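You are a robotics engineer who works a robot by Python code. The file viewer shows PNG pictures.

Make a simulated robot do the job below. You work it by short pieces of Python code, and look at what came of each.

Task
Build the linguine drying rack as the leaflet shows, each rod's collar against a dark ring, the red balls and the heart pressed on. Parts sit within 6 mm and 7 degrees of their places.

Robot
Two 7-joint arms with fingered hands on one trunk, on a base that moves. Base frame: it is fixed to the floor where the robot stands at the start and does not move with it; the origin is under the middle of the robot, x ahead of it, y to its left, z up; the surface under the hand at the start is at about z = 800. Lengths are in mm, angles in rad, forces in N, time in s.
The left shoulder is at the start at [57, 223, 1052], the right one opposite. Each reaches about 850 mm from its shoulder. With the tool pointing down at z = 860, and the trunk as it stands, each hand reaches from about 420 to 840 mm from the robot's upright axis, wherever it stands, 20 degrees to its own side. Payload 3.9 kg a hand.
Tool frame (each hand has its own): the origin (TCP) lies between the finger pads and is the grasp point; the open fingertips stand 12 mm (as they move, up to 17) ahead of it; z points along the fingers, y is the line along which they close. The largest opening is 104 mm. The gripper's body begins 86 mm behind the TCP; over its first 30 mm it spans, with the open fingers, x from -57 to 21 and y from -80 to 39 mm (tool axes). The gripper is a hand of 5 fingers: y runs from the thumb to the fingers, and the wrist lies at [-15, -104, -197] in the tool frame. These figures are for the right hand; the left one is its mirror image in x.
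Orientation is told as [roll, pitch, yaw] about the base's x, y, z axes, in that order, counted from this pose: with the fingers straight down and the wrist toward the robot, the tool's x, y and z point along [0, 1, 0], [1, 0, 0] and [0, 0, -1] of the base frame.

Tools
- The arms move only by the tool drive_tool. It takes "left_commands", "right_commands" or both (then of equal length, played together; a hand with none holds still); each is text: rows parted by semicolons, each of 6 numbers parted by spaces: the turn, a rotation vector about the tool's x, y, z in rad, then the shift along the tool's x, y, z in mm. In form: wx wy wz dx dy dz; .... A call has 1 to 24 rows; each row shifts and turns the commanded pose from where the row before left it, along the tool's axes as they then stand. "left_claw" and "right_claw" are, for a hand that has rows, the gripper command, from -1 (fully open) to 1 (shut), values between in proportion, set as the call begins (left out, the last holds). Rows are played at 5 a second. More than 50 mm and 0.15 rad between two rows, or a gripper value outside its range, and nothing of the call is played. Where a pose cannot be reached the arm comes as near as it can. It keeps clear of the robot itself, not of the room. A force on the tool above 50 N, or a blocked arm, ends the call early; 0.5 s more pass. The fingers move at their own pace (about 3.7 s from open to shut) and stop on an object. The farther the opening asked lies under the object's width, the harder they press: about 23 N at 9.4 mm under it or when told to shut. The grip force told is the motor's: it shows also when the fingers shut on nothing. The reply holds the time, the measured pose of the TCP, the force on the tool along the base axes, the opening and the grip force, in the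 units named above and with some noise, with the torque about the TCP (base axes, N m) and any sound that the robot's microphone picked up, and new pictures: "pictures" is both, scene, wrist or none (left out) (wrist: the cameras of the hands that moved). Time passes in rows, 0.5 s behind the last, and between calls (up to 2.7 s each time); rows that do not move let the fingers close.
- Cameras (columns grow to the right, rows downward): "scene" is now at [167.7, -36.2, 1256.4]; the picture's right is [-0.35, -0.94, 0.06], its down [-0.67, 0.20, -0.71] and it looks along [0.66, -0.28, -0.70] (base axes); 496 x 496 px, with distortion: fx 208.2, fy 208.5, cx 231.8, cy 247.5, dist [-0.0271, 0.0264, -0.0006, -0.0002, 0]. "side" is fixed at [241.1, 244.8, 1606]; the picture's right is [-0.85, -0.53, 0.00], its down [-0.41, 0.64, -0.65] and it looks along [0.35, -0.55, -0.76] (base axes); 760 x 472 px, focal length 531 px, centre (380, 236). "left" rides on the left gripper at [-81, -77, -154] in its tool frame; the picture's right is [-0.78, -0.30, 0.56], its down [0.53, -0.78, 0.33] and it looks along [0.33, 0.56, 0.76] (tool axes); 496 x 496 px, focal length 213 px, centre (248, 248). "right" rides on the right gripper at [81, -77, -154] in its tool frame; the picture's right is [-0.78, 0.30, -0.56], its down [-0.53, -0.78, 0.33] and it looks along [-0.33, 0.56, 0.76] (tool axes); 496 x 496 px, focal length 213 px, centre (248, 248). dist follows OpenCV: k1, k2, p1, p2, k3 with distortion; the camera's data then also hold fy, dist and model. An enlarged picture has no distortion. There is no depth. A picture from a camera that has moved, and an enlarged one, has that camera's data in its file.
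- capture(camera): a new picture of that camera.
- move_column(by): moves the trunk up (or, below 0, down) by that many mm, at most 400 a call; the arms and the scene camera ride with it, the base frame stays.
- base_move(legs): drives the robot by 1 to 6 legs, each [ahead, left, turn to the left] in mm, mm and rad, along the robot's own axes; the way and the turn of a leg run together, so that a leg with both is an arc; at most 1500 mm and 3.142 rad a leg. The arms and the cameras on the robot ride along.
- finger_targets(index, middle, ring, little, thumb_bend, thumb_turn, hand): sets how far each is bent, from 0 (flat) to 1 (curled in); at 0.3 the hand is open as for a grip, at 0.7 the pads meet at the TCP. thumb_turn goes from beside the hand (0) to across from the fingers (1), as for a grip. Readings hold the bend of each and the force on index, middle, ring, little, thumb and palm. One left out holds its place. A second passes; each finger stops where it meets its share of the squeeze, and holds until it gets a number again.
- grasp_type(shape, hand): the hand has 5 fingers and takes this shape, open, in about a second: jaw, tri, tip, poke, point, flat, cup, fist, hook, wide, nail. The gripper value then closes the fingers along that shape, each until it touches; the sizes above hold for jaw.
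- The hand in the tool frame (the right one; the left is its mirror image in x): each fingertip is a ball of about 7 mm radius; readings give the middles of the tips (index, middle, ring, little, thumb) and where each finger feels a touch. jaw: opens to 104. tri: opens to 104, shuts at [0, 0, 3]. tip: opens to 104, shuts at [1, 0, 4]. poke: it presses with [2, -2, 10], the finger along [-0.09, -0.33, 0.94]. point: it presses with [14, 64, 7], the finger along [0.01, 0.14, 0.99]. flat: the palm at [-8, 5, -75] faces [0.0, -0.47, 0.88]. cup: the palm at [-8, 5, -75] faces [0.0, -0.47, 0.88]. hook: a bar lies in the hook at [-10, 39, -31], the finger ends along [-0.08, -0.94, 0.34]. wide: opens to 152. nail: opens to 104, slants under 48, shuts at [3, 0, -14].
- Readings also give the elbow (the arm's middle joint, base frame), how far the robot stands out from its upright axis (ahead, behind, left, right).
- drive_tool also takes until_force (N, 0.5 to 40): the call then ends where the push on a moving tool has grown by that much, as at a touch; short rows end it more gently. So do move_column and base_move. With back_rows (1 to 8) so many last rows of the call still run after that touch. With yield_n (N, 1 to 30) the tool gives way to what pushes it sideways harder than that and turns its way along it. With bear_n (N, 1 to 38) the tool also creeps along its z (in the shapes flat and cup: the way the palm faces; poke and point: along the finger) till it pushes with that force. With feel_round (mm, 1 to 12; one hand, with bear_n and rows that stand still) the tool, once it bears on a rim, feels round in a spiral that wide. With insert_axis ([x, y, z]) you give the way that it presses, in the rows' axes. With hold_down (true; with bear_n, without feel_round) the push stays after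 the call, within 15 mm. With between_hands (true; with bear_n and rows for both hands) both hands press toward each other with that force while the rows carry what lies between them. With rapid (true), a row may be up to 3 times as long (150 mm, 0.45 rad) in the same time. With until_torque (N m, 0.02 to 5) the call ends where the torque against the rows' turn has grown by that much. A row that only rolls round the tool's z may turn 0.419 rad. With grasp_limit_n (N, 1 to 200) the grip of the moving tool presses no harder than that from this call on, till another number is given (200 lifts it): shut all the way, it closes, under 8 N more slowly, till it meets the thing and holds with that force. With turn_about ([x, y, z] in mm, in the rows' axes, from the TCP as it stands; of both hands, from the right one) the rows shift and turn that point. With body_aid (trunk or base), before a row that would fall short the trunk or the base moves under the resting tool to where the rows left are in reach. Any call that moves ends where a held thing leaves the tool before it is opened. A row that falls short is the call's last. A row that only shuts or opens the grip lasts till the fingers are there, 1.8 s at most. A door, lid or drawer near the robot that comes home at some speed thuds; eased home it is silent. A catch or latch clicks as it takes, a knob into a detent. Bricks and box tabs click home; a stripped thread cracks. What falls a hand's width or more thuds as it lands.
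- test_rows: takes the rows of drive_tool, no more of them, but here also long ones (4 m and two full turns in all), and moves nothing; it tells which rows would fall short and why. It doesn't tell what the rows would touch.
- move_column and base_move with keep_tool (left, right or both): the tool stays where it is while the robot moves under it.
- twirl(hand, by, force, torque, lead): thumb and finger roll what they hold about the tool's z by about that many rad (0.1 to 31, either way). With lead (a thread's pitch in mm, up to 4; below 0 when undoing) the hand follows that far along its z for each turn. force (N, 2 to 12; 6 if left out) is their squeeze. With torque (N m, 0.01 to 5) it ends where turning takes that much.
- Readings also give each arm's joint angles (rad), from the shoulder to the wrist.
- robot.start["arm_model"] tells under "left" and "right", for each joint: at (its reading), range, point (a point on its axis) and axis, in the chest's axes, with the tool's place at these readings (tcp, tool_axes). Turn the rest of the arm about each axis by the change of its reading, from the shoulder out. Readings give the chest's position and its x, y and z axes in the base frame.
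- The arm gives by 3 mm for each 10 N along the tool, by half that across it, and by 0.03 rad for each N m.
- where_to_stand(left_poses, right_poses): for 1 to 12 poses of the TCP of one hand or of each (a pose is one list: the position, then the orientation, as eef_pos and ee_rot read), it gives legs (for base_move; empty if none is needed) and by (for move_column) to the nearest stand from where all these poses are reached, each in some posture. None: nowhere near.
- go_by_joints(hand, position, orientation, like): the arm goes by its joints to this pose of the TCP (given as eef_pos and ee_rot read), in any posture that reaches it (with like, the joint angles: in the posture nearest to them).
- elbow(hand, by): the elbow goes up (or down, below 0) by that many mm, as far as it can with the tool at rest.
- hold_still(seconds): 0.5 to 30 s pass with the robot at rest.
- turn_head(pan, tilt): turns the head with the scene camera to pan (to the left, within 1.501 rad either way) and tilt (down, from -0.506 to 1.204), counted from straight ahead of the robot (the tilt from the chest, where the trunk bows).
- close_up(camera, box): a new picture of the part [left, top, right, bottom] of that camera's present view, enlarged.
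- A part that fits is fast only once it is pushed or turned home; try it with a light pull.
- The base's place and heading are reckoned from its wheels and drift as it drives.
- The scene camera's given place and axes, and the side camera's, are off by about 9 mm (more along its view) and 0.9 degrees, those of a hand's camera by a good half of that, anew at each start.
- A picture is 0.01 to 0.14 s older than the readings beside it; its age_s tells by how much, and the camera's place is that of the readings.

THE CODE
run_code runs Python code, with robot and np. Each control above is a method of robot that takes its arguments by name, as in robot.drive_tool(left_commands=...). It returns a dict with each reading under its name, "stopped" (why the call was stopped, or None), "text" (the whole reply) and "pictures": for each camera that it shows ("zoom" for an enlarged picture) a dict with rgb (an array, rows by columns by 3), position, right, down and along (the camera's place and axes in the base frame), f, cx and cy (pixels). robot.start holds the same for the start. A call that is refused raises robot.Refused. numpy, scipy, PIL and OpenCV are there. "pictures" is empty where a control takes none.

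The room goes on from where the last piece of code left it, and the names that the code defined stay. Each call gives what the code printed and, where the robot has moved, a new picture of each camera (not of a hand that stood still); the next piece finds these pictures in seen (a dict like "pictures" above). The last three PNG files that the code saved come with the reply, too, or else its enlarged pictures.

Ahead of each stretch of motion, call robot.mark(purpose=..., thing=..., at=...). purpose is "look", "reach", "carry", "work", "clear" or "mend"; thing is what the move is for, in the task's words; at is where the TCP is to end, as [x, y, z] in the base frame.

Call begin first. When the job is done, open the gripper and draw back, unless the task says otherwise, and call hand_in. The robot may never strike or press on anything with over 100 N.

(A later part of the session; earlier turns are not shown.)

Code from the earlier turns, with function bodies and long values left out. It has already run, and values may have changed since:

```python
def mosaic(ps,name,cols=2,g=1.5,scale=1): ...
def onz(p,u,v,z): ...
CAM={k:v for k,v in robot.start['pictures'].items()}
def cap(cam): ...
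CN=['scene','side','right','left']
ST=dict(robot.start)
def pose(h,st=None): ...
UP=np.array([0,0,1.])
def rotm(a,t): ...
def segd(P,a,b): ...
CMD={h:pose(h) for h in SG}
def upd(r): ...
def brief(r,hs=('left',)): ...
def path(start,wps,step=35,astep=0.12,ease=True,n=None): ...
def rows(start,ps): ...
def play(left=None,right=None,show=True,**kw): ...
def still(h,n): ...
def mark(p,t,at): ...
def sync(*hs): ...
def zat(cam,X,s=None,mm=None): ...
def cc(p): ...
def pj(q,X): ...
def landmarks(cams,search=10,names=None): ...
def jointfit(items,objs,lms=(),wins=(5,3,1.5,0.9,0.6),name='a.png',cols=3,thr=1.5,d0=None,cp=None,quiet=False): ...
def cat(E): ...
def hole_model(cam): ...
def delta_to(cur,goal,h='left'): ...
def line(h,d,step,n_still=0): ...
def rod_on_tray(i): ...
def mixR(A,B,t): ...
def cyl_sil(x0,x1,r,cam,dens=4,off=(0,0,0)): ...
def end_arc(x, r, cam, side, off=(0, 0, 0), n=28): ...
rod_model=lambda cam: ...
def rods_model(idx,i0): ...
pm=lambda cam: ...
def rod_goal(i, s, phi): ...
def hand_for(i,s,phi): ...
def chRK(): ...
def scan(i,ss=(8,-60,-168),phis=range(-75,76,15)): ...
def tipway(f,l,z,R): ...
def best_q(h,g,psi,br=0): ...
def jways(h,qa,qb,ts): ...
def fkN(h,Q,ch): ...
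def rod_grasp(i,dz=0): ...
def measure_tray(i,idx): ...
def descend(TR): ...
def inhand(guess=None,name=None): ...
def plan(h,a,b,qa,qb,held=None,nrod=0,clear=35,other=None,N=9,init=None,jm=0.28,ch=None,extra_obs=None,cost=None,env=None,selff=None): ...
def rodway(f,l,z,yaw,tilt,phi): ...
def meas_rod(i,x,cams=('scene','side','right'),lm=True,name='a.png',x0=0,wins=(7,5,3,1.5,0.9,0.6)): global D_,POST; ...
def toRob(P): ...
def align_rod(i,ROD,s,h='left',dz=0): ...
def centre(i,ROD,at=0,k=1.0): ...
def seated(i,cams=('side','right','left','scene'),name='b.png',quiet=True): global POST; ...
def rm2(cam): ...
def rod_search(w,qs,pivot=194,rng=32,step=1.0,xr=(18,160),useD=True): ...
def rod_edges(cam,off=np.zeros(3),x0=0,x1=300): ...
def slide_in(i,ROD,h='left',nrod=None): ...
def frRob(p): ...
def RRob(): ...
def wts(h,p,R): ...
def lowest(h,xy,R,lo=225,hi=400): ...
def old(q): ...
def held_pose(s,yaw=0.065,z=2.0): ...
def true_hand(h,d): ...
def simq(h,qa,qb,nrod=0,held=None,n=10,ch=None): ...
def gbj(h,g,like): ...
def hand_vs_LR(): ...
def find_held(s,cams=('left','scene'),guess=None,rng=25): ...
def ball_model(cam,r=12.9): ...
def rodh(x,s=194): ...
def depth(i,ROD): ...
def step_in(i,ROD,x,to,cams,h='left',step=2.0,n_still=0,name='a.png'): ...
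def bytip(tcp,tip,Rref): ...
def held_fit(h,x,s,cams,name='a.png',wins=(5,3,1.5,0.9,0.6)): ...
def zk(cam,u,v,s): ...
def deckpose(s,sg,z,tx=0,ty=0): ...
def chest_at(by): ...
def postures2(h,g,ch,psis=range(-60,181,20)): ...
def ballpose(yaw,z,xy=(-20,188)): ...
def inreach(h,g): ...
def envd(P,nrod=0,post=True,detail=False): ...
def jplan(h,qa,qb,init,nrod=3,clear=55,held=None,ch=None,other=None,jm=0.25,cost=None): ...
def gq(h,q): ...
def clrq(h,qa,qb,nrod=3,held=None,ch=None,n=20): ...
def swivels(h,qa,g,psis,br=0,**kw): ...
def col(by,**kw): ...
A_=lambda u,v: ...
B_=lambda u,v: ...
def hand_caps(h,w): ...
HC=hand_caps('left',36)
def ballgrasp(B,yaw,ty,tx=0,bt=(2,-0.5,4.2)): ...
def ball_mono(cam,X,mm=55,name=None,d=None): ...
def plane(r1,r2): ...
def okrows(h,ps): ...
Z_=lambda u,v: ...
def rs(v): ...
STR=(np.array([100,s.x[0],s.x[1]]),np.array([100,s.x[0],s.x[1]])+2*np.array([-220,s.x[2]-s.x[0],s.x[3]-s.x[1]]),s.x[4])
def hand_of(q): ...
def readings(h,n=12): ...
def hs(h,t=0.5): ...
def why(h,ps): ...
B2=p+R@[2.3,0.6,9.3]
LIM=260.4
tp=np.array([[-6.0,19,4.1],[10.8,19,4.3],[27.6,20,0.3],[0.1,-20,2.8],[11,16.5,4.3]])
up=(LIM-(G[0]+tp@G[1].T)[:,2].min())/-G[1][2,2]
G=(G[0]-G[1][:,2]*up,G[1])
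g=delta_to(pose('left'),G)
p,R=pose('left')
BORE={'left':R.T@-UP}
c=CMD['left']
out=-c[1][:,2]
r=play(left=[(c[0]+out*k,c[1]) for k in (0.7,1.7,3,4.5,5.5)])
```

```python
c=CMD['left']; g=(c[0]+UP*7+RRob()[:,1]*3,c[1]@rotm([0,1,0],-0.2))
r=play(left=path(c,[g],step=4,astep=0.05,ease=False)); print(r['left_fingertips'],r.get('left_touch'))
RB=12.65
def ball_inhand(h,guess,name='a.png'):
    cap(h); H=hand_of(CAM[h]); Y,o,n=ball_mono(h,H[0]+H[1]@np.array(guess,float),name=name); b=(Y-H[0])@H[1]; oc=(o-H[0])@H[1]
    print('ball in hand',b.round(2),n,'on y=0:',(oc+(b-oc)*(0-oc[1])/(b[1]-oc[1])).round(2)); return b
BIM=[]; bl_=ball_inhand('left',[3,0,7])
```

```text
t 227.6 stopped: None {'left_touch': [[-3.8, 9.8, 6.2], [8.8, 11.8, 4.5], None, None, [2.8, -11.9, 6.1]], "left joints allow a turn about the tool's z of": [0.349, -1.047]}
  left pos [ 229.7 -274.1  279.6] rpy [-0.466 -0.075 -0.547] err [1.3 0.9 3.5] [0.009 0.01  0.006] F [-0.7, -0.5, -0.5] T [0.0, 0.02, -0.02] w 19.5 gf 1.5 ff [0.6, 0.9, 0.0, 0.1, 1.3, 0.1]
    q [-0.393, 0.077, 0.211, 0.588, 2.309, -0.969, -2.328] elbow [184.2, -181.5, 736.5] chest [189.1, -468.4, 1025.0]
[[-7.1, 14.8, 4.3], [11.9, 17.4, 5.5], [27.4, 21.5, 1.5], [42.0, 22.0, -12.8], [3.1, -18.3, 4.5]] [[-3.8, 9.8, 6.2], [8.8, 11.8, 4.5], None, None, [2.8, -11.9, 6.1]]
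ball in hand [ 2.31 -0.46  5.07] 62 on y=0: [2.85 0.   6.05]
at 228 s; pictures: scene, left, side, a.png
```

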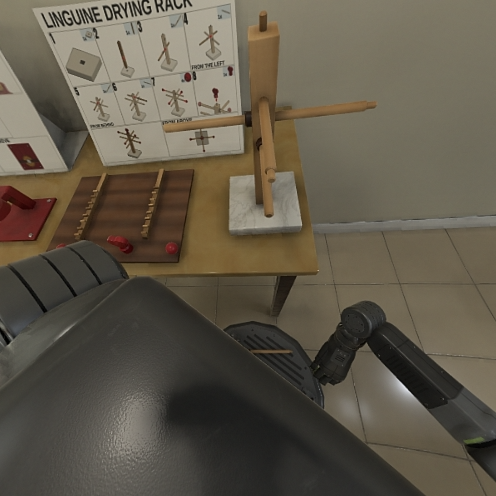

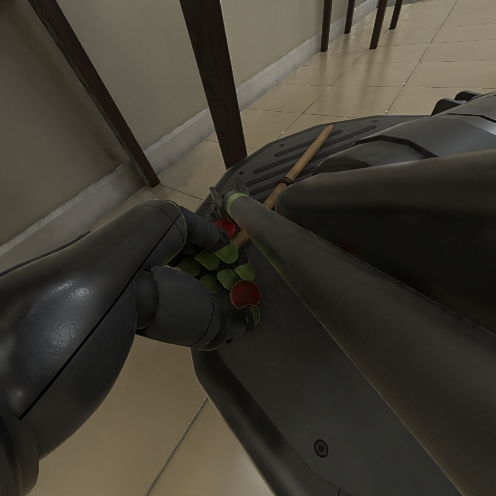

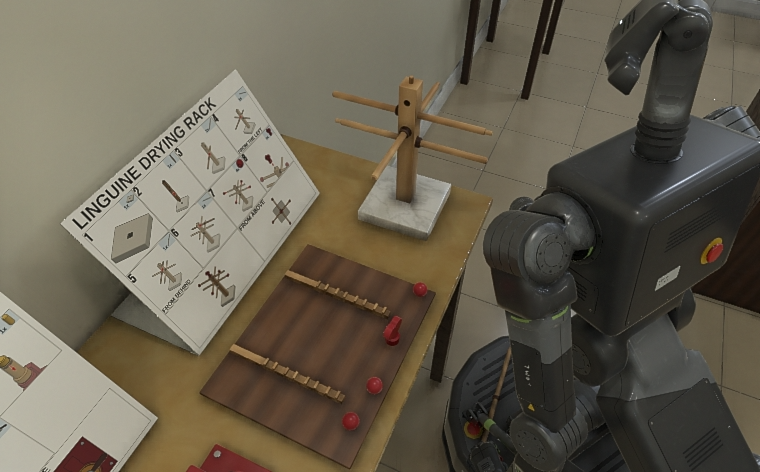

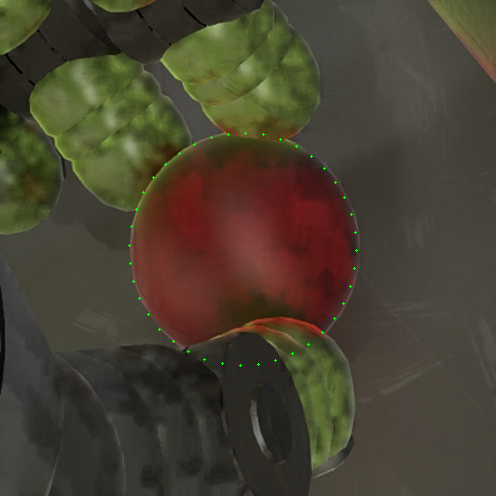

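```python
r=play(left=still('left',1),grasp_limit_n=14)
r=upd(robot.finger_targets(index=0.72,middle=0.72,thumb_bend=0.72,hand='left')); brief(r,('left',)); print(r['left_fingertips'],r['left_bend'])
bl_=ball_inhand('left',bl_)
```

```text
t 227.9 stopped: None {'left_mean force': [-0.02, -0.01, 0.2], 'left_touch': [[-3.0, 10.4, 5.5], [9.4, 11.7, 4.5], None, None, [2.8, -12.0, 4.7]], 'right_mean force': [0.32, -0.03, 0.25], "left joints allow a turn about the tool's z of": [0.349, -1.047]}
  left pos [ 229.8 -274.1  279.5] rpy [-0.466 -0.075 -0.547] err [1.4 0.9 3.4] [0.009 0.01  0.006] F [-0.6, 0.8, -0.4] T [-0.01, 0.0, 0.02] w 19.5 gf 1.6 ff [0.6, 1.0, 0.0, 0.1, 1.3, 0.1]
    q [-0.393, 0.077, 0.211, 0.588, 2.309, -0.969, -2.328] elbow [184.2, -181.5, 736.5] chest [188.9, -468.5, 1025.0]
t 228.8 stopped: None {'left_mean force': [0.14, 0.2, 0.07], 'right_mean force': [0.17, -0.1, 0.04]}
  left pos [ 229.7 -274.1  279.5] rpy [-0.467 -0.075 -0.545] err [1.3 0.9 3.4] [0.008 0.01  0.008] F [-0.1, 0.5, -0.5] T [0.0, 0.03, -0.01] w 0.1 gf 0.0 ff [0.0, 0.0, 0.1, 0.1, 0.0, 0.0]
    q [-0.393, 0.077, 0.211, 0.588, 2.309, -0.969, -2.328] elbow [184.2, -181.5, 736.5] chest [188.9, -468.5, 1025.0]
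[[-6.0, 10.1, 4.1], [10.7, 9.3, 1.8], [27.4, 21.5, 1.5], [42.0, 22.0, -12.8], [0.9, -4.3, 0.8]] [0.68, 0.7, 0.6, 0.61, 0.72, 1.0]
ball in hand [-1.33  0.34 17.06] 34 on y=0: [-1.71  0.   16.28]
at 229 s; pictures: scene, left, side, a.png
```

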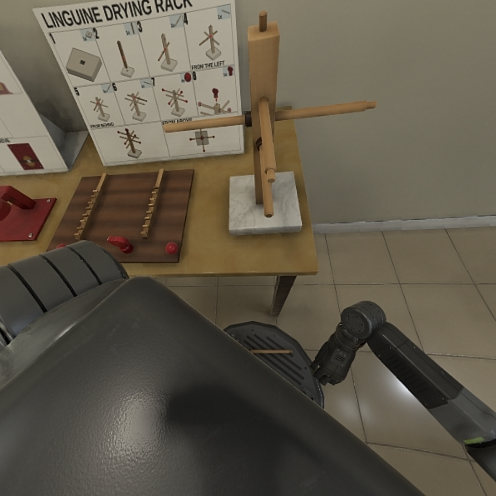

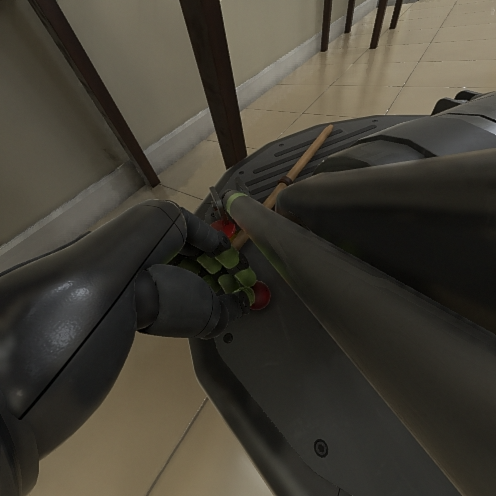

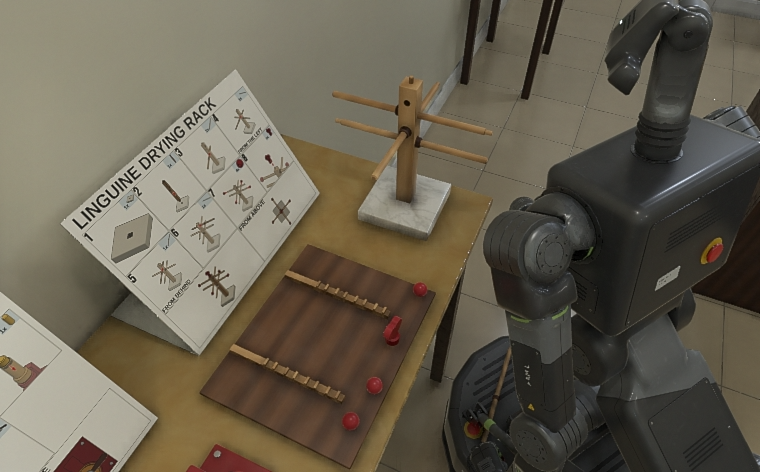

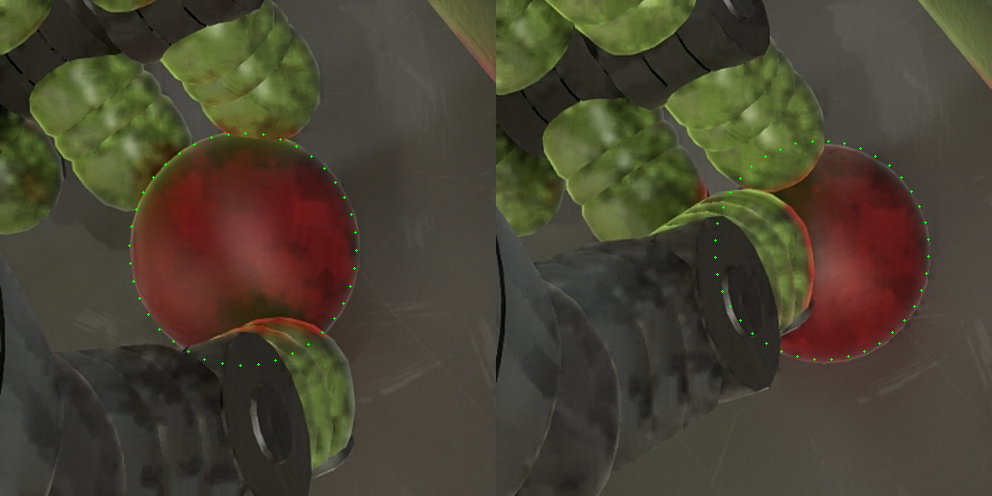

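```python
cap('left'); cap('side'); H=hand_of(CAM['left']); Yg=onz(cc(CAM['left']),257,296,259.3); BIM=[]
Y1,o,n=ball_mono('left',Yg,name='a.png'); B3=o+(Y1-o)*(259.3-o[2])/(Y1[2]-o[2]); print(toRob(Y1),n,toRob(B3),(B3-H[0])@H[1],'was held at',toRob(H[0]+H[1]@[2.6,-0.2,5.6]))
print(ST['text'])
```

```text
[-14.656 181.101 259.106] 56 [-14.75  181.113 259.3  ] [ 1.084  2.065 22.24 ] was held at [-17.205 190.246 273.259]
clock: 228.8
left_eef_pos: [229.7, -274.1, 279.5]
left_ee_rot: [-0.467, -0.075, -0.545]
left_force: [-0.1, 0.5, -0.5]
left_mean force: [0.14, 0.2, 0.07]
left_torque: [0.0, 0.03, -0.01]
left_grip_width: 0.1
left_grip_force: 0.0
left_shape: fingers
left_bend: [0.68, 0.7, 0.6, 0.61, 0.72, 1.0]
left_finger forces: [0.0, 0.0, 0.1, 0.1, 0.0, 0.0]
left_fingertips: [[-6.0, 10.1, 4.1], [10.7, 9.3, 1.8], [27.4, 21.5, 1.5], [42.0, 22.0, -12.8], [0.9, -4.3, 0.8]]
left_joint angles: [-0.393, 0.077, 0.211, 0.588, 2.309, -0.969, -2.328]
left_elbow: [184.2, -181.5, 736.5]
right_eef_pos: [312.3, -671.2, 471.0]
right_ee_rot: [-0.003, 0.0, 2.803]
right_force: [-0.2, 0.3, -0.7]
right_mean force: [0.17, -0.1, 0.04]
right_torque: [-0.03, 0.02, 0.01]
right_grip_width: 47.5
right_grip_force: 0.1
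right_shape: jaw
right_bend: [0.51, 0.51, 0.52, 0.52, 0.51, 1.0]
right_finger forces: [0.1, 0.1, 0.1, 0.0, 0.0, 0.1]
right_fingertips: [[5.5, 31.3, 4.1], [-11.0, 31.1, 4.0], [-26.7, 31.6, -0.5], [-42.0, 33.1, -12.4], [1.7, -32.0, 3.5]]
right_joint angles: [0.663, 0.501, -1.309, 1.669, 1.129, -1.688, -2.138]
right_elbow: [186.2, -869.8, 756.8]
trunk travel left (down, up): [-146.0, 246.0]
robot x, y, heading: [163.3, -453.8, -0.449]
stands out: [393.0, 435.0, 366.0, 435.0]
chest position: [188.9, -468.5, 1025.0]
chest axes: [[0.8788, -0.428, -0.211], [0.4378, 0.8991, -0.0001], [0.1897, -0.0923, 0.9775]]
head pan, tilt: [0.648, 0.932]
at 229 s; pictures: a.png
```

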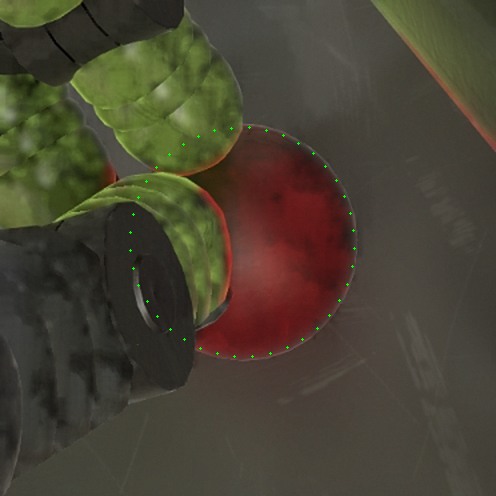

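```python
mark('mend','red ball',B3+UP*7)
c=CMD['left']; g=(c[0]-c[1][:,2]*22+RRob()[:,1]*14,c[1]@rotm([0,1,0],0.05))
P=toRob(g[0]+hand_caps('left',104)[:,:3]@g[1].T); print((segd(P,*STR[:2])-STR[2]-HC[:,3]).min(),(np.linalg.norm(P-[79,185,262],axis=1)-22-HC[:,3]).min())
r=play(left=path(c,[(c[0]-c[1][:,2]*8,c[1]),g],step=9,ease=False))
r=upd(robot.grasp_type(shape='tri',hand='left')); brief(r,('left',)); print(r['left_fingertips'],r['left_bend'])
cap('left'); BIM=[]; Y1,o,n=ball_mono('left',B3,name='a.png'); B3=o+(Y1-o)*(259.3-o[2])/(Y1[2]-o[2]); print(toRob(Y1),n,toRob(B3))
```

```text
22.37702418815806 28.61778361920402
t 230.0 stopped: None {"left joints allow a turn about the tool's z of": [1.571, -1.222]}
  left pos [ 239.  -252.1  297.5] rpy [-0.418 -0.073 -0.552] err [0.8 0.9 1.8] [0.008 0.013 0.001] F [-0.7, 0.3, 0.7] T [0.0, 0.0, 0.01] w 0.1 gf 0.0 ff [0.1, 0.0, 0.0, 0.1, 0.0, 0.1]
    q [-0.511, 0.089, 0.222, 0.806, 2.286, -0.89, -2.255] elbow [157.2, -168.4, 762.4] chest [188.8, -468.4, 1025.0]
t 230.9 stopped: None {}
  left pos [ 239.  -252.4  297.4] rpy [-0.418 -0.075 -0.552] err [0.8 0.6 1.7] [0.007 0.011 0.001] F [-0.1, 0.7, -0.3] T [-0.01, -0.01, -0.03] w 96.7 gf 0.1 ff [0.0, 0.0, 0.1, 0.0, 0.0, 0.1]
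    q [-0.511, 0.089, 0.222, 0.806, 2.288, -0.89, -2.257] elbow [157.1, -168.4, 762.5] chest [188.8, -468.4, 1025.0]
[[-8.8, 55.6, 4.2], [9.5, 55.9, 5.3], [25.0, -6.7, -51.5], [36.3, -9.2, -57.9], [0.3, -58.0, 1.9]] [0.32, 0.32, 0.93, 0.94, 0.34, 0.98]
[-16.772 180.428 259.6  ] 86 [-16.639 180.386 259.3  ]
at 231 s; pictures: scene, left, side, a.png
```

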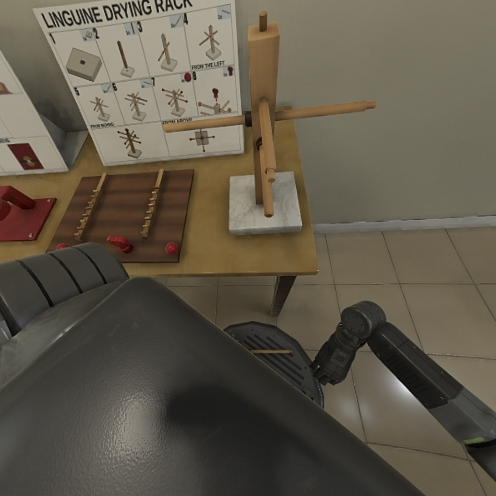

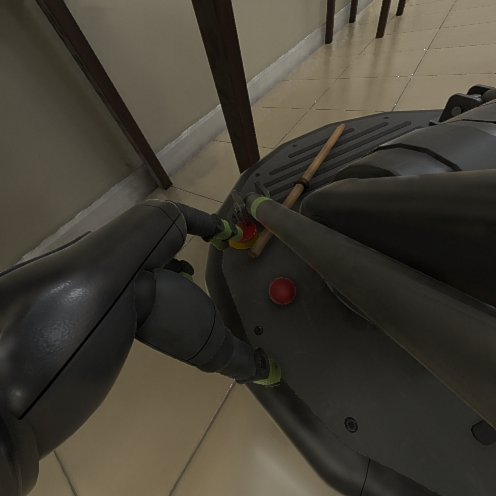

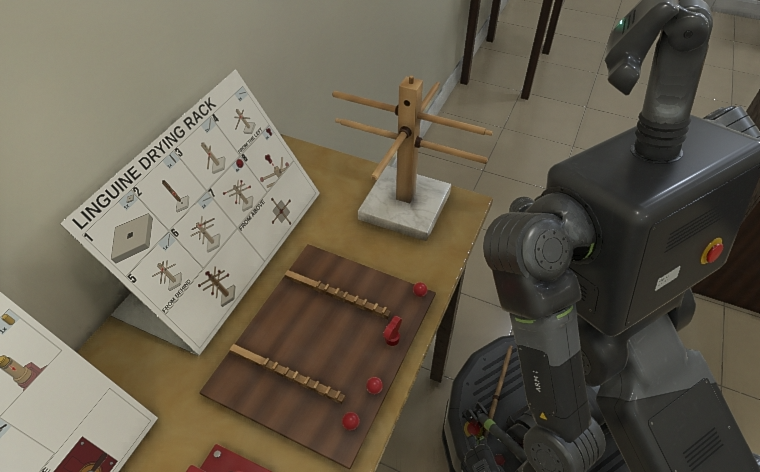

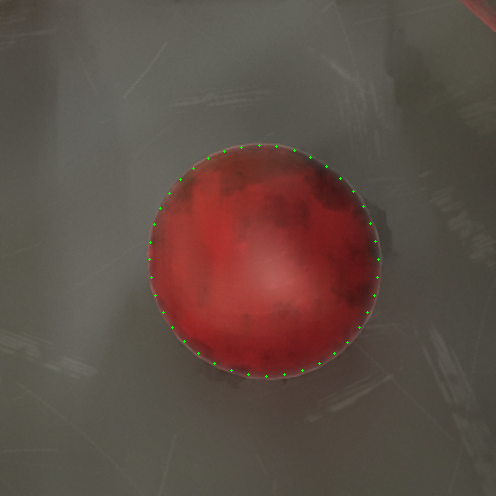

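```python
def tri_caps(h,w):
    C=hand_caps('left',w); C[:30,0]-=np.tile(np.linspace(0,2.3,15),2)
    C[30:60]=np.array([np.r_[a+(b-a)*t,9.5] for x0 in (28,46) for a,b in ((np.array([x0,16,-85.]),np.array([x0,20,-36.])),(np.array([x0,20,-36.]),np.array([x0-2,-3,-30.])),(np.array([x0-2,-3,-30.]),np.array([x0-4,-8,-52.]))) for t in np.linspace(0,1,5)])
    return C*[1 if h=='left' else -1,1,1,1]
tp=np.array([[-8.6,21,4.2],[9,21,4.4],[0.3,-22,3],[9,16.5,4.4]]); TC=tri_caps('left',28)
def tgrasp(B,yaw,ty,tx):
    G=ballgrasp(B,yaw,ty,tx,bt=(0.2,0.5,4)); up=max(0,(LIM-(G[0]+tp@G[1].T)[:,2].min())/-G[1][2,2]); return (G[0]-G[1][:,2]*up,G[1]),4+up
for a_ in ((-3,-0.3,-0.09),(-3,-0.35,-0.1),(0,-0.38,-0.11),(-3,-0.4,-0.12),(2,-0.42,-0.12),(5,-0.45,-0.12)):
    G,bz=tgrasp(B3,*a_); P=toRob(G[0]+TC[:,:3]@G[1].T); ds=segd(P,*STR[:2])-STR[2]-TC[:,3]
    print(a_,'ball z',round(bz,1),(G[0]+tp@G[1].T)[:,2].round(1),'strut',ds[:-2].min().round(1),ds[:-2].argmin(),'cam',ds[-2].round(),P[-2].round())
G,bz=tgrasp(B3,0,-0.38,-0.11); g1=(G[0]-G[1][:,2]*24+RRob()[:,1]*9,G[1]); sync('left')
pl=path(CMD['left'],[g1],n=12); r=play(left=pl+[g1]*2,left_claw=0.46,grasp_limit_n=9); print(r['left_fingertips'])
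cap('left'); H=hand_of(CAM['left']); Y1,o,n=ball_mono('left',B3,name='a.png'); B4_=o+(Y1-o)*(259.3-o[2])/(Y1[2]-o[2]); print(toRob(Y1),n,toRob(B4_),(B4_-H[0])@H[1])
```

```text
(-3, -0.3, -0.09) ball z 6.8 [266.2 260.8 261.  260.4] strut 2.9 6 cam 12.0 [-117.  153.  438.]
(-3, -0.35, -0.1) ball z 7.2 [267.  260.8 261.1 260.4] strut 5.5 6 cam 12.0 [-118.  161.  438.]
(0, -0.38, -0.11) ball z 7.4 [267.6 260.9 261.  260.4] strut 9.0 6 cam 12.0 [-118.  161.  438.]
(-3, -0.4, -0.12) ball z 7.4 [267.9 260.9 260.8 260.4] strut 8.4 6 cam 12.0 [-121.  170.  438.]
(2, -0.42, -0.12) ball z 7.6 [268.2 260.9 261.  260.4] strut 12.1 7 cam 12.0 [-119.  165.  438.]
(5, -0.45, -0.12) ball z 8.0 [268.7 260.9 261.3 260.4] strut 15.2 7 cam 12.0 [-119.  165.  439.]
t 236.2 stopped: None {'left_mean force': [-0.13, -0.06, 0.02], 'right_mean force': [-0.05, -0.62, -0.17], "left joints allow a turn about the tool's z of": [1.396, -0.524]}
  left pos [ 230.8 -262.6  289.9] rpy [-0.381 -0.097 -0.405] err [-1.1  1.4  1.6] [0.003 0.004 0.003] F [0.1, -0.2, -0.3] T [-0.02, -0.03, -0.01] w 29.1 gf 0.0 ff [0.1, 0.0, 0.0, 0.1, 0.1, 0.0]
    q [-0.48, -0.007, 0.328, 0.712, 2.361, -0.923, -2.375] elbow [151.8, -199.5, 752.4] chest [188.7, -468.5, 1025.0]
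[[-9.0, 20.8, 4.1], [9.2, 20.7, 3.9], [24.8, -8.0, -55.1], [35.8, -7.8, -62.5], [-0.4, -20.6, 2.0]]
[-17.156 180.103 261.287] 59 [-16.196 180.143 259.3  ] [-7.931  0.453 35.01 ]
at 236 s; pictures: scene, left, side, a.png
```

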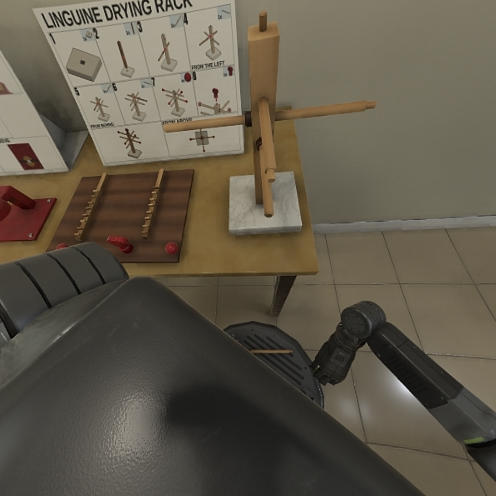

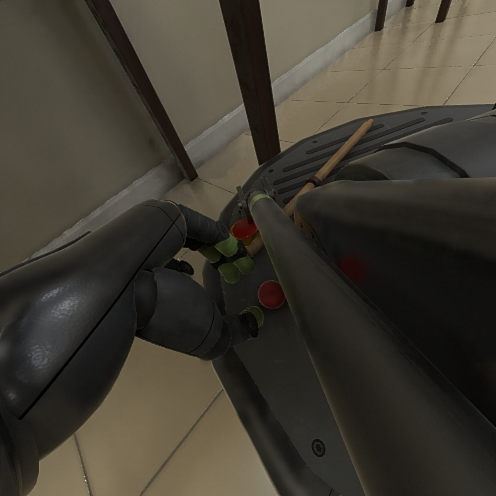

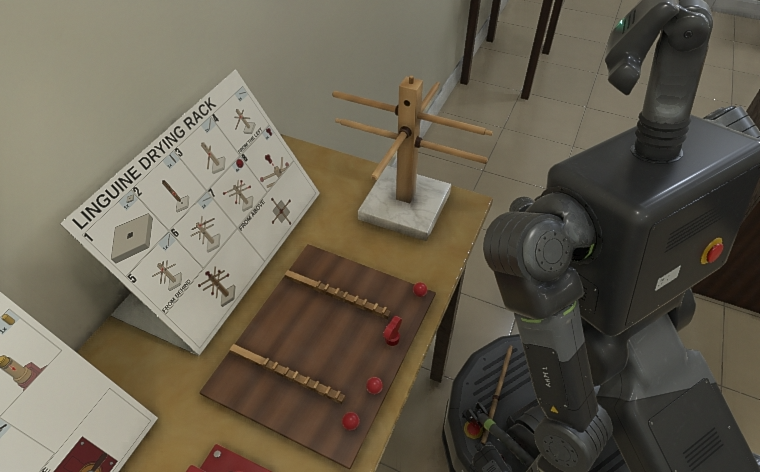

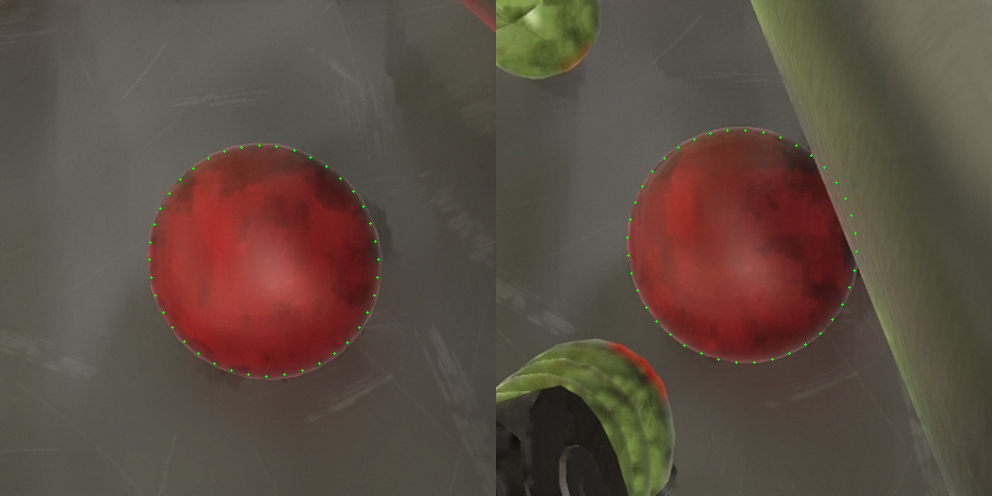

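```python
B3=B4_; G,bz=tgrasp(B3,-2,-0.35,-0.11); g=delta_to(H,G)
dz=next(z for z in np.arange(-1,6,0.25) if okrows('left',[(g[0]-g[1][:,2]*z,g[1])])); print('dz',dz,toRob(g[0])); g=(g[0]-g[1][:,2]*dz,g[1])
pl=path(CMD['left'],[(g[0]-g[1][:,2]*13,g[1]),g],step=4.5,ease=False)
r=play(left=pl+[g],until_force=3)
cap('left'); H=hand_of(CAM['left']); p,R=pose('left'); print((B3-H[0])@H[1],(B3-p)@R,(p+np.array(r['left_fingertips'])@R.T)[:,2])
```

```text
dz -1.0 [-17.549 182.734 265.538]
t 238.0 stopped: None {"left joints allow a turn about the tool's z of": [0.0, 0.0]}
  left pos [ 225.2 -281.2  267.8] rpy [-0.353 -0.1   -0.443] err [-1.5  0.7  3.2] [0.002 0.006 0.003] F [-0.2, -0.4, -0.4] T [-0.01, 0.0, -0.02] w 29.1 gf 0.2 ff [0.0, 0.0, 0.1, 0.1, 0.0, 0.1]
    q [-0.367, -0.019, 0.363, 0.513, 2.358, -0.969, -2.517] elbow [176.3, -212.9, 733.1] chest [188.9, -468.6, 1025.0]
[0.168 1.745 7.521] [0.928 2.083 8.985] [269.144 263.061 309.915 313.06  264.014]
at 238 s; pictures: scene, left, side
```

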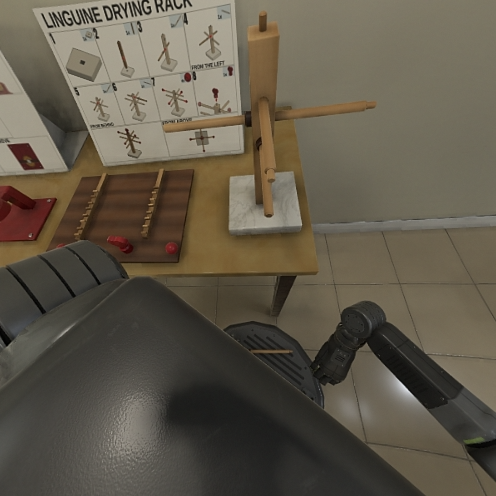

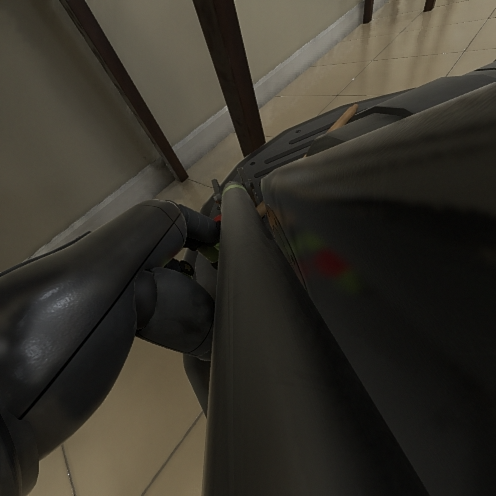

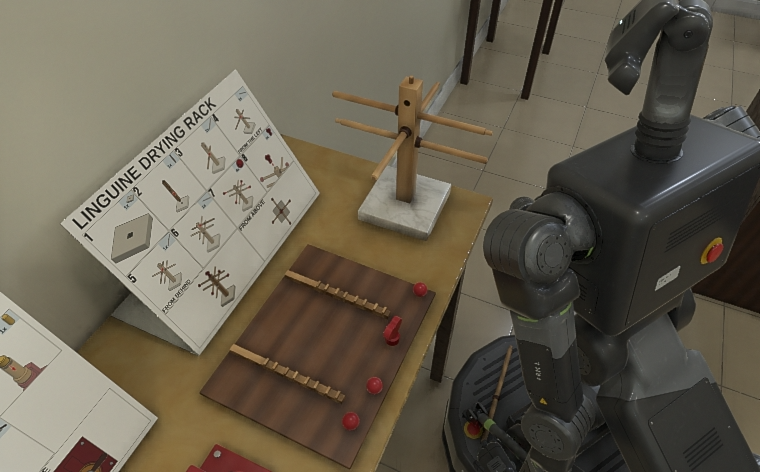

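```python
c=CMD['left']; g=(c[0]+c[1]@[0.2,1.3,2.1],c[1]); print(robot.test_rows(left_commands=rows(c,[g]))['text'])
r=play(left=[g,g],until_force=3); cap('left'); H=hand_of(CAM['left']); p,R=pose('left'); print((B3-H[0])@H[1],(B3-p)@R,(p+np.array(r['left_fingertips'])@R.T)[:,2])
r=play(left=[g]*6,left_claw=1,grasp_limit_n=7.5); print(r['left_fingertips'],r.get('left_touch'))
p,R=pose('left'); BORE={'left':R.T@-UP}; print(BORE)
```

```text
every row is in reach
left fingertips at the last pose, as now bent (base frame): [[243.0, -299.0, 267.0], [250.0, -285.0, 262.0], [236.0, -239.0, 308.0], [240.0, -227.0, 311.0], [209.0, -274.0, 262.0]]
t 238.6 stopped: None {"left joints allow a turn about the tool's z of": [0.0, 0.0]}
  left pos [ 226.9 -281.   267.3] rpy [-0.353 -0.1   -0.443] err [-1.   2.   4.6] [0.002 0.006 0.003] F [-0.4, -0.2, -0.1] T [0.01, 0.0, 0.03] w 29.1 gf 0.0 ff [0.0, 0.0, 0.0, 0.0, 0.0, 0.0]
    q [-0.363, -0.017, 0.365, 0.504, 2.36, -0.972, -2.52] elbow [175.7, -213.0, 735.0] chest [188.9, -468.6, 1025.0]
[-0.05   1.999  7.053] [-0.147  0.69   8.696] [268.644 262.561 309.415 312.56  263.514]
t 241.0 stopped: None {'left_mean force': [0.07, 0.31, 1.42], 'left_touch': [[-6.2, 10.3, 5.6], [6.8, 10.0, 5.0], None, None, [-1.3, -11.9, 6.2]], 'right_mean force': [0.03, 0.06, 0.12], "left joints allow a turn about the tool's z of": [0.0, 0.0]}
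  left pos [ 226.8 -280.7  267.7] rpy [-0.353 -0.098 -0.443] err [-1.1  2.3  5. ] [0.003 0.008 0.003] F [0.3, -0.3, 2.4] T [-0.03, 0.01, 0.02] w 17.3 gf 7.4 ff [3.2, 3.1, 0.0, 0.0, 6.4, 0.0]
    q [-0.367, -0.019, 0.363, 0.511, 2.358, -0.969, -2.515] elbow [180.3, -214.7, 730.7] chest [188.8, -468.7, 1025.0]
[[-9.1, 13.5, 4.4], [8.8, 14.6, 4.1], [24.7, -5.4, -64.3], [36.1, -5.3, -70.7], [-0.7, -16.3, 3.1]] [[-6.2, 10.3, 5.6], [6.8, 10.0, 5.0], None, None, [-1.3, -11.9, 6.2]]
{'left': array([ 0.344, -0.098,  0.934])}
at 241 s; pictures: scene, left, side
```

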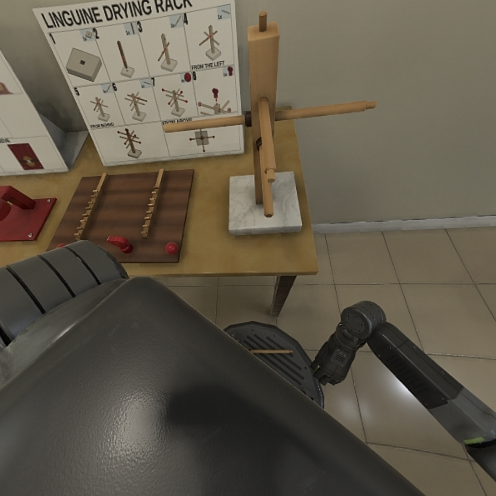

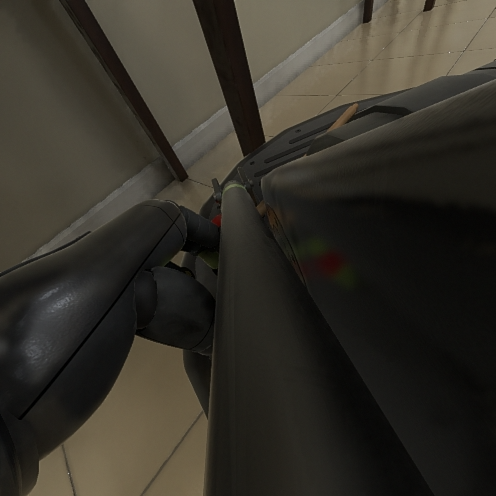

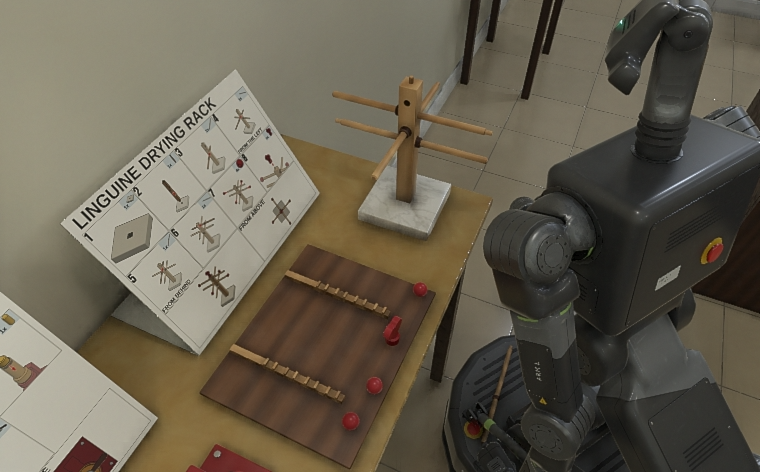

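```python
c=CMD['left']; out=-c[1][:,2]
r=play(left=[(c[0]+out*k,c[1]) for k in (0.6,1.3,2.1,3,4,5,5,5)]); print(r['left_fingertips'],r.get('left_touch'))
```

```text
t 242.7 stopped: None {'left_mean force': [0.44, 0.49, 1.28], 'left_touch': [[-6.1, 6.8, 6.6], [5.3, 10.3, 11.4], None, None, [-0.2, -8.7, 5.4]], 'right_mean force': [0.11, 0.2, 0.0], "left joints allow a turn about the tool's z of": [1.047, -0.524]}
  left pos [ 226.7 -280.7  272.4] rpy [-0.353 -0.1   -0.443] err [-1.5  0.6  5. ] [0.002 0.006 0.003] F [0.4, -0.6, 1.1] T [0.0, 0.03, 0.03] w 14.1 gf 4.6 ff [1.2, 2.3, 0.1, 0.0, 2.9, 0.0]
    q [-0.401, -0.026, 0.356, 0.585, 2.349, -0.942, -2.484] elbow [167.6, -209.3, 739.9] chest [188.8, -468.6, 1025.0]
[[-7.8, 11.4, 3.4], [9.4, 12.4, 3.7], [25.5, -5.2, -63.9], [36.4, -5.8, -69.2], [-1.2, -13.9, 1.4]] [[-6.1, 6.8, 6.6], [5.3, 10.3, 11.4], None, None, [-0.2, -8.7, 5.4]]
at 243 s; pictures: scene, left, side
```

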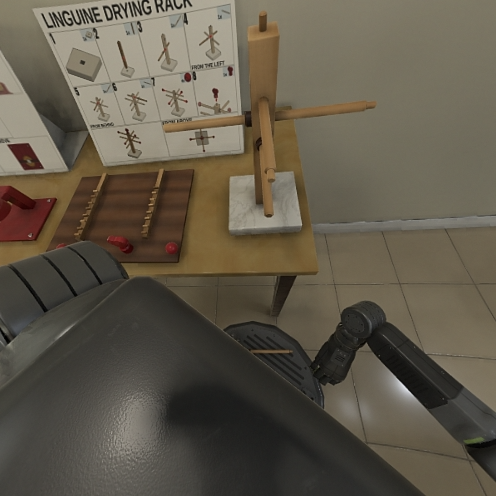

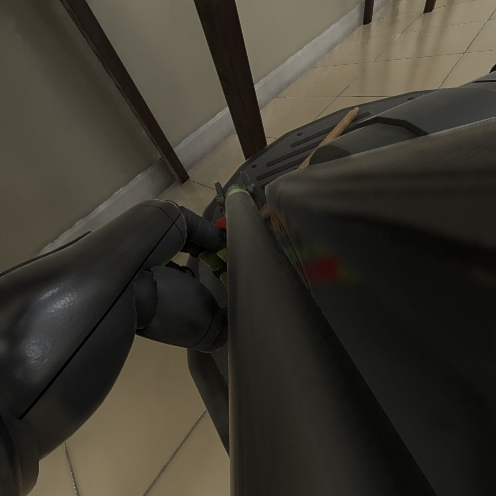

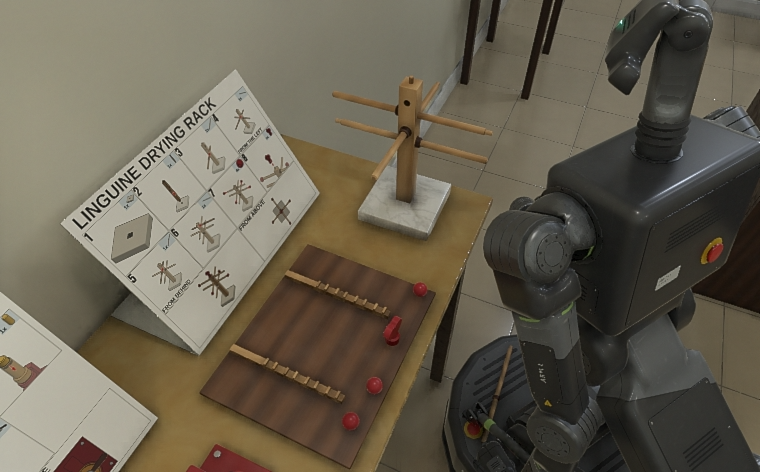

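```python
r=hs('left',0.8)
```

```text
t 243.5 stopped: None {'left_mean force': [0.63, 0.44, 1.1], 'left_touch': [[-6.3, 7.2, 7.0], [4.3, 10.6, 12.9], None, None, [-0.7, -9.0, 6.4]], 'right_mean force': [-0.04, -0.24, -0.01]}
  left pos [ 226.7 -280.7  272.4] rpy [-0.353 -0.1   -0.443] err [-1.5  0.6  5. ] [0.002 0.006 0.003] F [0.1, 0.0, 1.9] T [0.01, -0.06, 0.02] w 13.7 gf 4.7 ff [1.4, 2.8, 0.1, 0.1, 3.2, 0.1]
    q [-0.401, -0.026, 0.356, 0.585, 2.349, -0.942, -2.484] elbow [167.6, -209.3, 739.9] chest [188.8, -468.6, 1025.0]
[[-7.8, 11.4, 3.4], [9.4, 12.4, 3.7], [25.0, -5.2, -61.8], [35.2, -6.3, -67.5], [-1.2, -13.9, 1.4]]
at 244 s; pictures: scene, side
```

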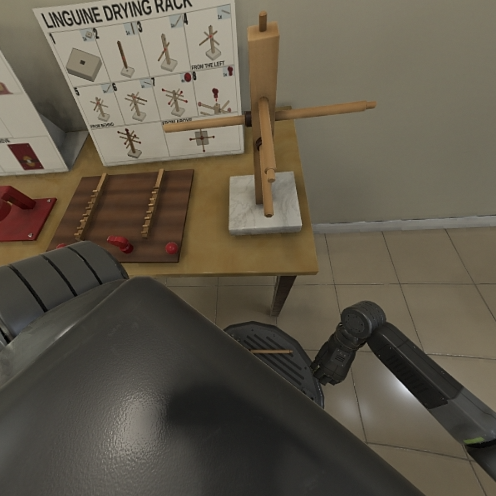

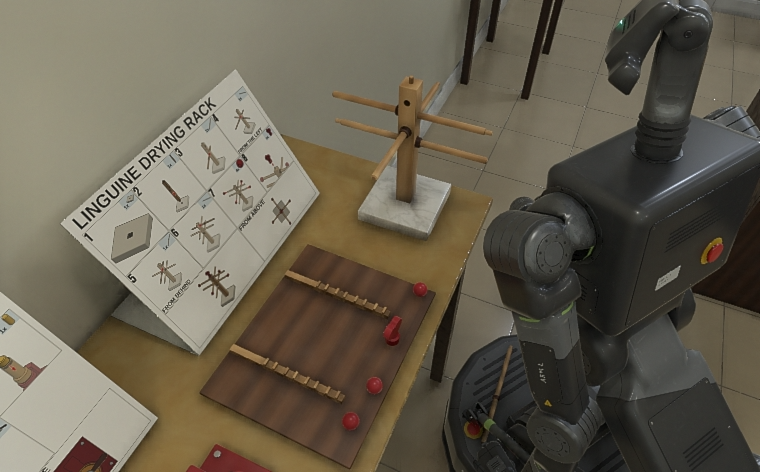

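```python
r=play(left=still('left',3),left_claw=0.46)
c=CMD['left']; g=(c[0]-c[1][:,2]*28+RRob()[:,1]*16,c[1])
P=toRob(g[0]+tri_caps('left',104)[:,:3]@g[1].T); print((segd(P,*STR[:2])-STR[2]-TC[:,3]).min(),(np.linalg.norm(P-[79,185,262],axis=1)-22-TC[:,3]).min())
r=play(left=path(c,[(c[0]-c[1][:,2]*12,c[1]),g],step=9,ease=False))
r=upd(robot.grasp_type(shape='nail',hand='left')); brief(r,('left',)); print(r['left_fingertips'],r['left_bend'])
cap('left'); BIM=[]; Y1,o,n=ball_mono('left',B3,name='a.png'); B3=o+(Y1-o)*(259.3-o[2])/(Y1[2]-o[2]); print(toRob(Y1),n,toRob(B3))
r=upd(robot.grasp_type(shape='nail',hand='right'))
r=play(left=still('left',6),right=still('right',6),left_claw=0.37,right_claw=0.58); print(r['left_fingertips'],r['right_fingertips'],r['left_bend'],r['right_bend'])
for c_ in CN: cap(c_)
mosaic([zat('left',pose('left')[0],mm=90),zat('right',pose('right')[0],mm=90),zat('scene',pose('right')[0]+UP*30,mm=150)],'b.png',cols=3,g=1.7)
```

```text
t 245.1 stopped: None {'left_mean force': [0.12, 0.33, 0.64], 'right_mean force': [0.01, 0.05, 0.22], "left joints allow a turn about the tool's z of": [1.047, -0.524]}
  left pos [ 226.6 -280.8  272.1] rpy [-0.353 -0.1   -0.443] err [-1.6  0.5  4.7] [0.002 0.006 0.003] F [-0.8, -0.2, 1.1] T [0.01, 0.03, -0.02] w 29.6 gf 0.0 ff [0.0, 0.0, 0.0, 0.0, 0.0, 0.1]
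    q [-0.4, -0.026, 0.356, 0.581, 2.349, -0.944, -2.485] elbow [167.6, -209.3, 739.9] chest [188.8, -468.6, 1025.0]
22.326483203190733 27.125497135670948
t 246.5 stopped: None {"left joints allow a turn about the tool's z of": [1.745, -0.524]}
  left pos [ 234.9 -255.7  298.7] rpy [-0.353 -0.098 -0.443] err [-1.9  1.3  5.2] [0.003 0.008 0.003] F [-0.6, 0.1, 0.8] T [-0.02, 0.01, 0.02] w 29.6 gf 0.0 ff [0.0, 0.1, 0.0, 0.0, 0.1, 0.0]
    q [-0.541, 0.012, 0.278, 0.826, 2.386, -0.864, -2.367] elbow [142.0, -184.5, 765.9] chest [188.8, -468.5, 1024.7]
t 247.5 stopped: None {}
  left pos [ 234.5 -257.1  299.4] rpy [-0.353 -0.1   -0.443] err [-2.3 -0.1  5.9] [0.002 0.006 0.003] F [-0.5, -0.1, -0.1] T [0.0, 0.03, -0.02] w 97.7 gf 0.1 ff [0.0, 0.0, 0.0, 0.1, 0.1, 0.0]
    q [-0.541, 0.012, 0.278, 0.824, 2.388, -0.866, -2.367] elbow [138.6, -185.5, 766.5] chest [188.9, -468.5, 1024.7]
[[-1.8, 58.2, 2.8], [9.1, -4.3, -42.4], [25.6, -6.9, -56.4], [37.4, -7.5, -62.0], [-0.1, -58.2, 2.0]] [0.31, 0.9, 0.95, 0.96, 0.34, 0.98]
[-17.755 177.845 260.612] 68 [-17.146 177.81  259.3  ]
t 252.9 stopped: None {'left_mean force': [0.16, 0.08, -0.01], 'right_mean force': [-0.06, -0.26, -0.12], "left joints allow a turn about the tool's z of": [1.745, -0.524], "right joints allow a turn about the tool's z of": [3.142, -2.094]}
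  left pos [ 234.4 -257.1  299.4] rpy [-0.353 -0.1   -0.443] err [-2.4 -0.1  5.9] [0.002 0.006 0.003] F [-0.1, 0.2, 1.3] T [-0.01, 0.03, -0.01] w 32.7 gf 0.2 ff [0.0, 0.1, 0.0, 0.0, 0.0, 0.1]
    q [-0.541, 0.012, 0.278, 0.824, 2.388, -0.866, -2.367] elbow [138.6, -185.5, 766.5] chest [188.9, -468.5, 1024.7]
  right pos [ 313.1 -671.2  469.8] rpy [-0.003  0.     2.803] err [ 1.   0.7 -1.7] [0.003 0.001 0.   ] F [0.1, 0.0, 0.1] T [-0.02, 0.01, 0.0] w 22.0 gf 0.2 ff [0.1, 0.0, 0.1, 0.0, 0.0, 0.0]
    q [0.667, 0.496, -1.307, 1.663, 1.129, -1.689, -2.14] elbow [189.7, -868.8, 752.2] chest [188.9, -468.5, 1024.7]
[[-1.9, 24.0, -14.8], [8.4, -5.0, -47.9], [25.3, -7.2, -54.9], [36.1, -7.7, -61.4], [-2.3, -24.0, -14.8]] [[3.6, 18.1, -13.4], [-9.3, -4.2, -46.9], [-25.3, -6.9, -54.7], [-35.8, -8.4, -61.8], [3.0, -18.9, -14.5]] [0.7, 0.93, 0.95, 0.96, 0.5, 1.0] [0.72, 0.93, 0.95, 0.96, 0.5, 1.0]
at 253 s; pictures: scene, right, left, side, a.png, b.png
```

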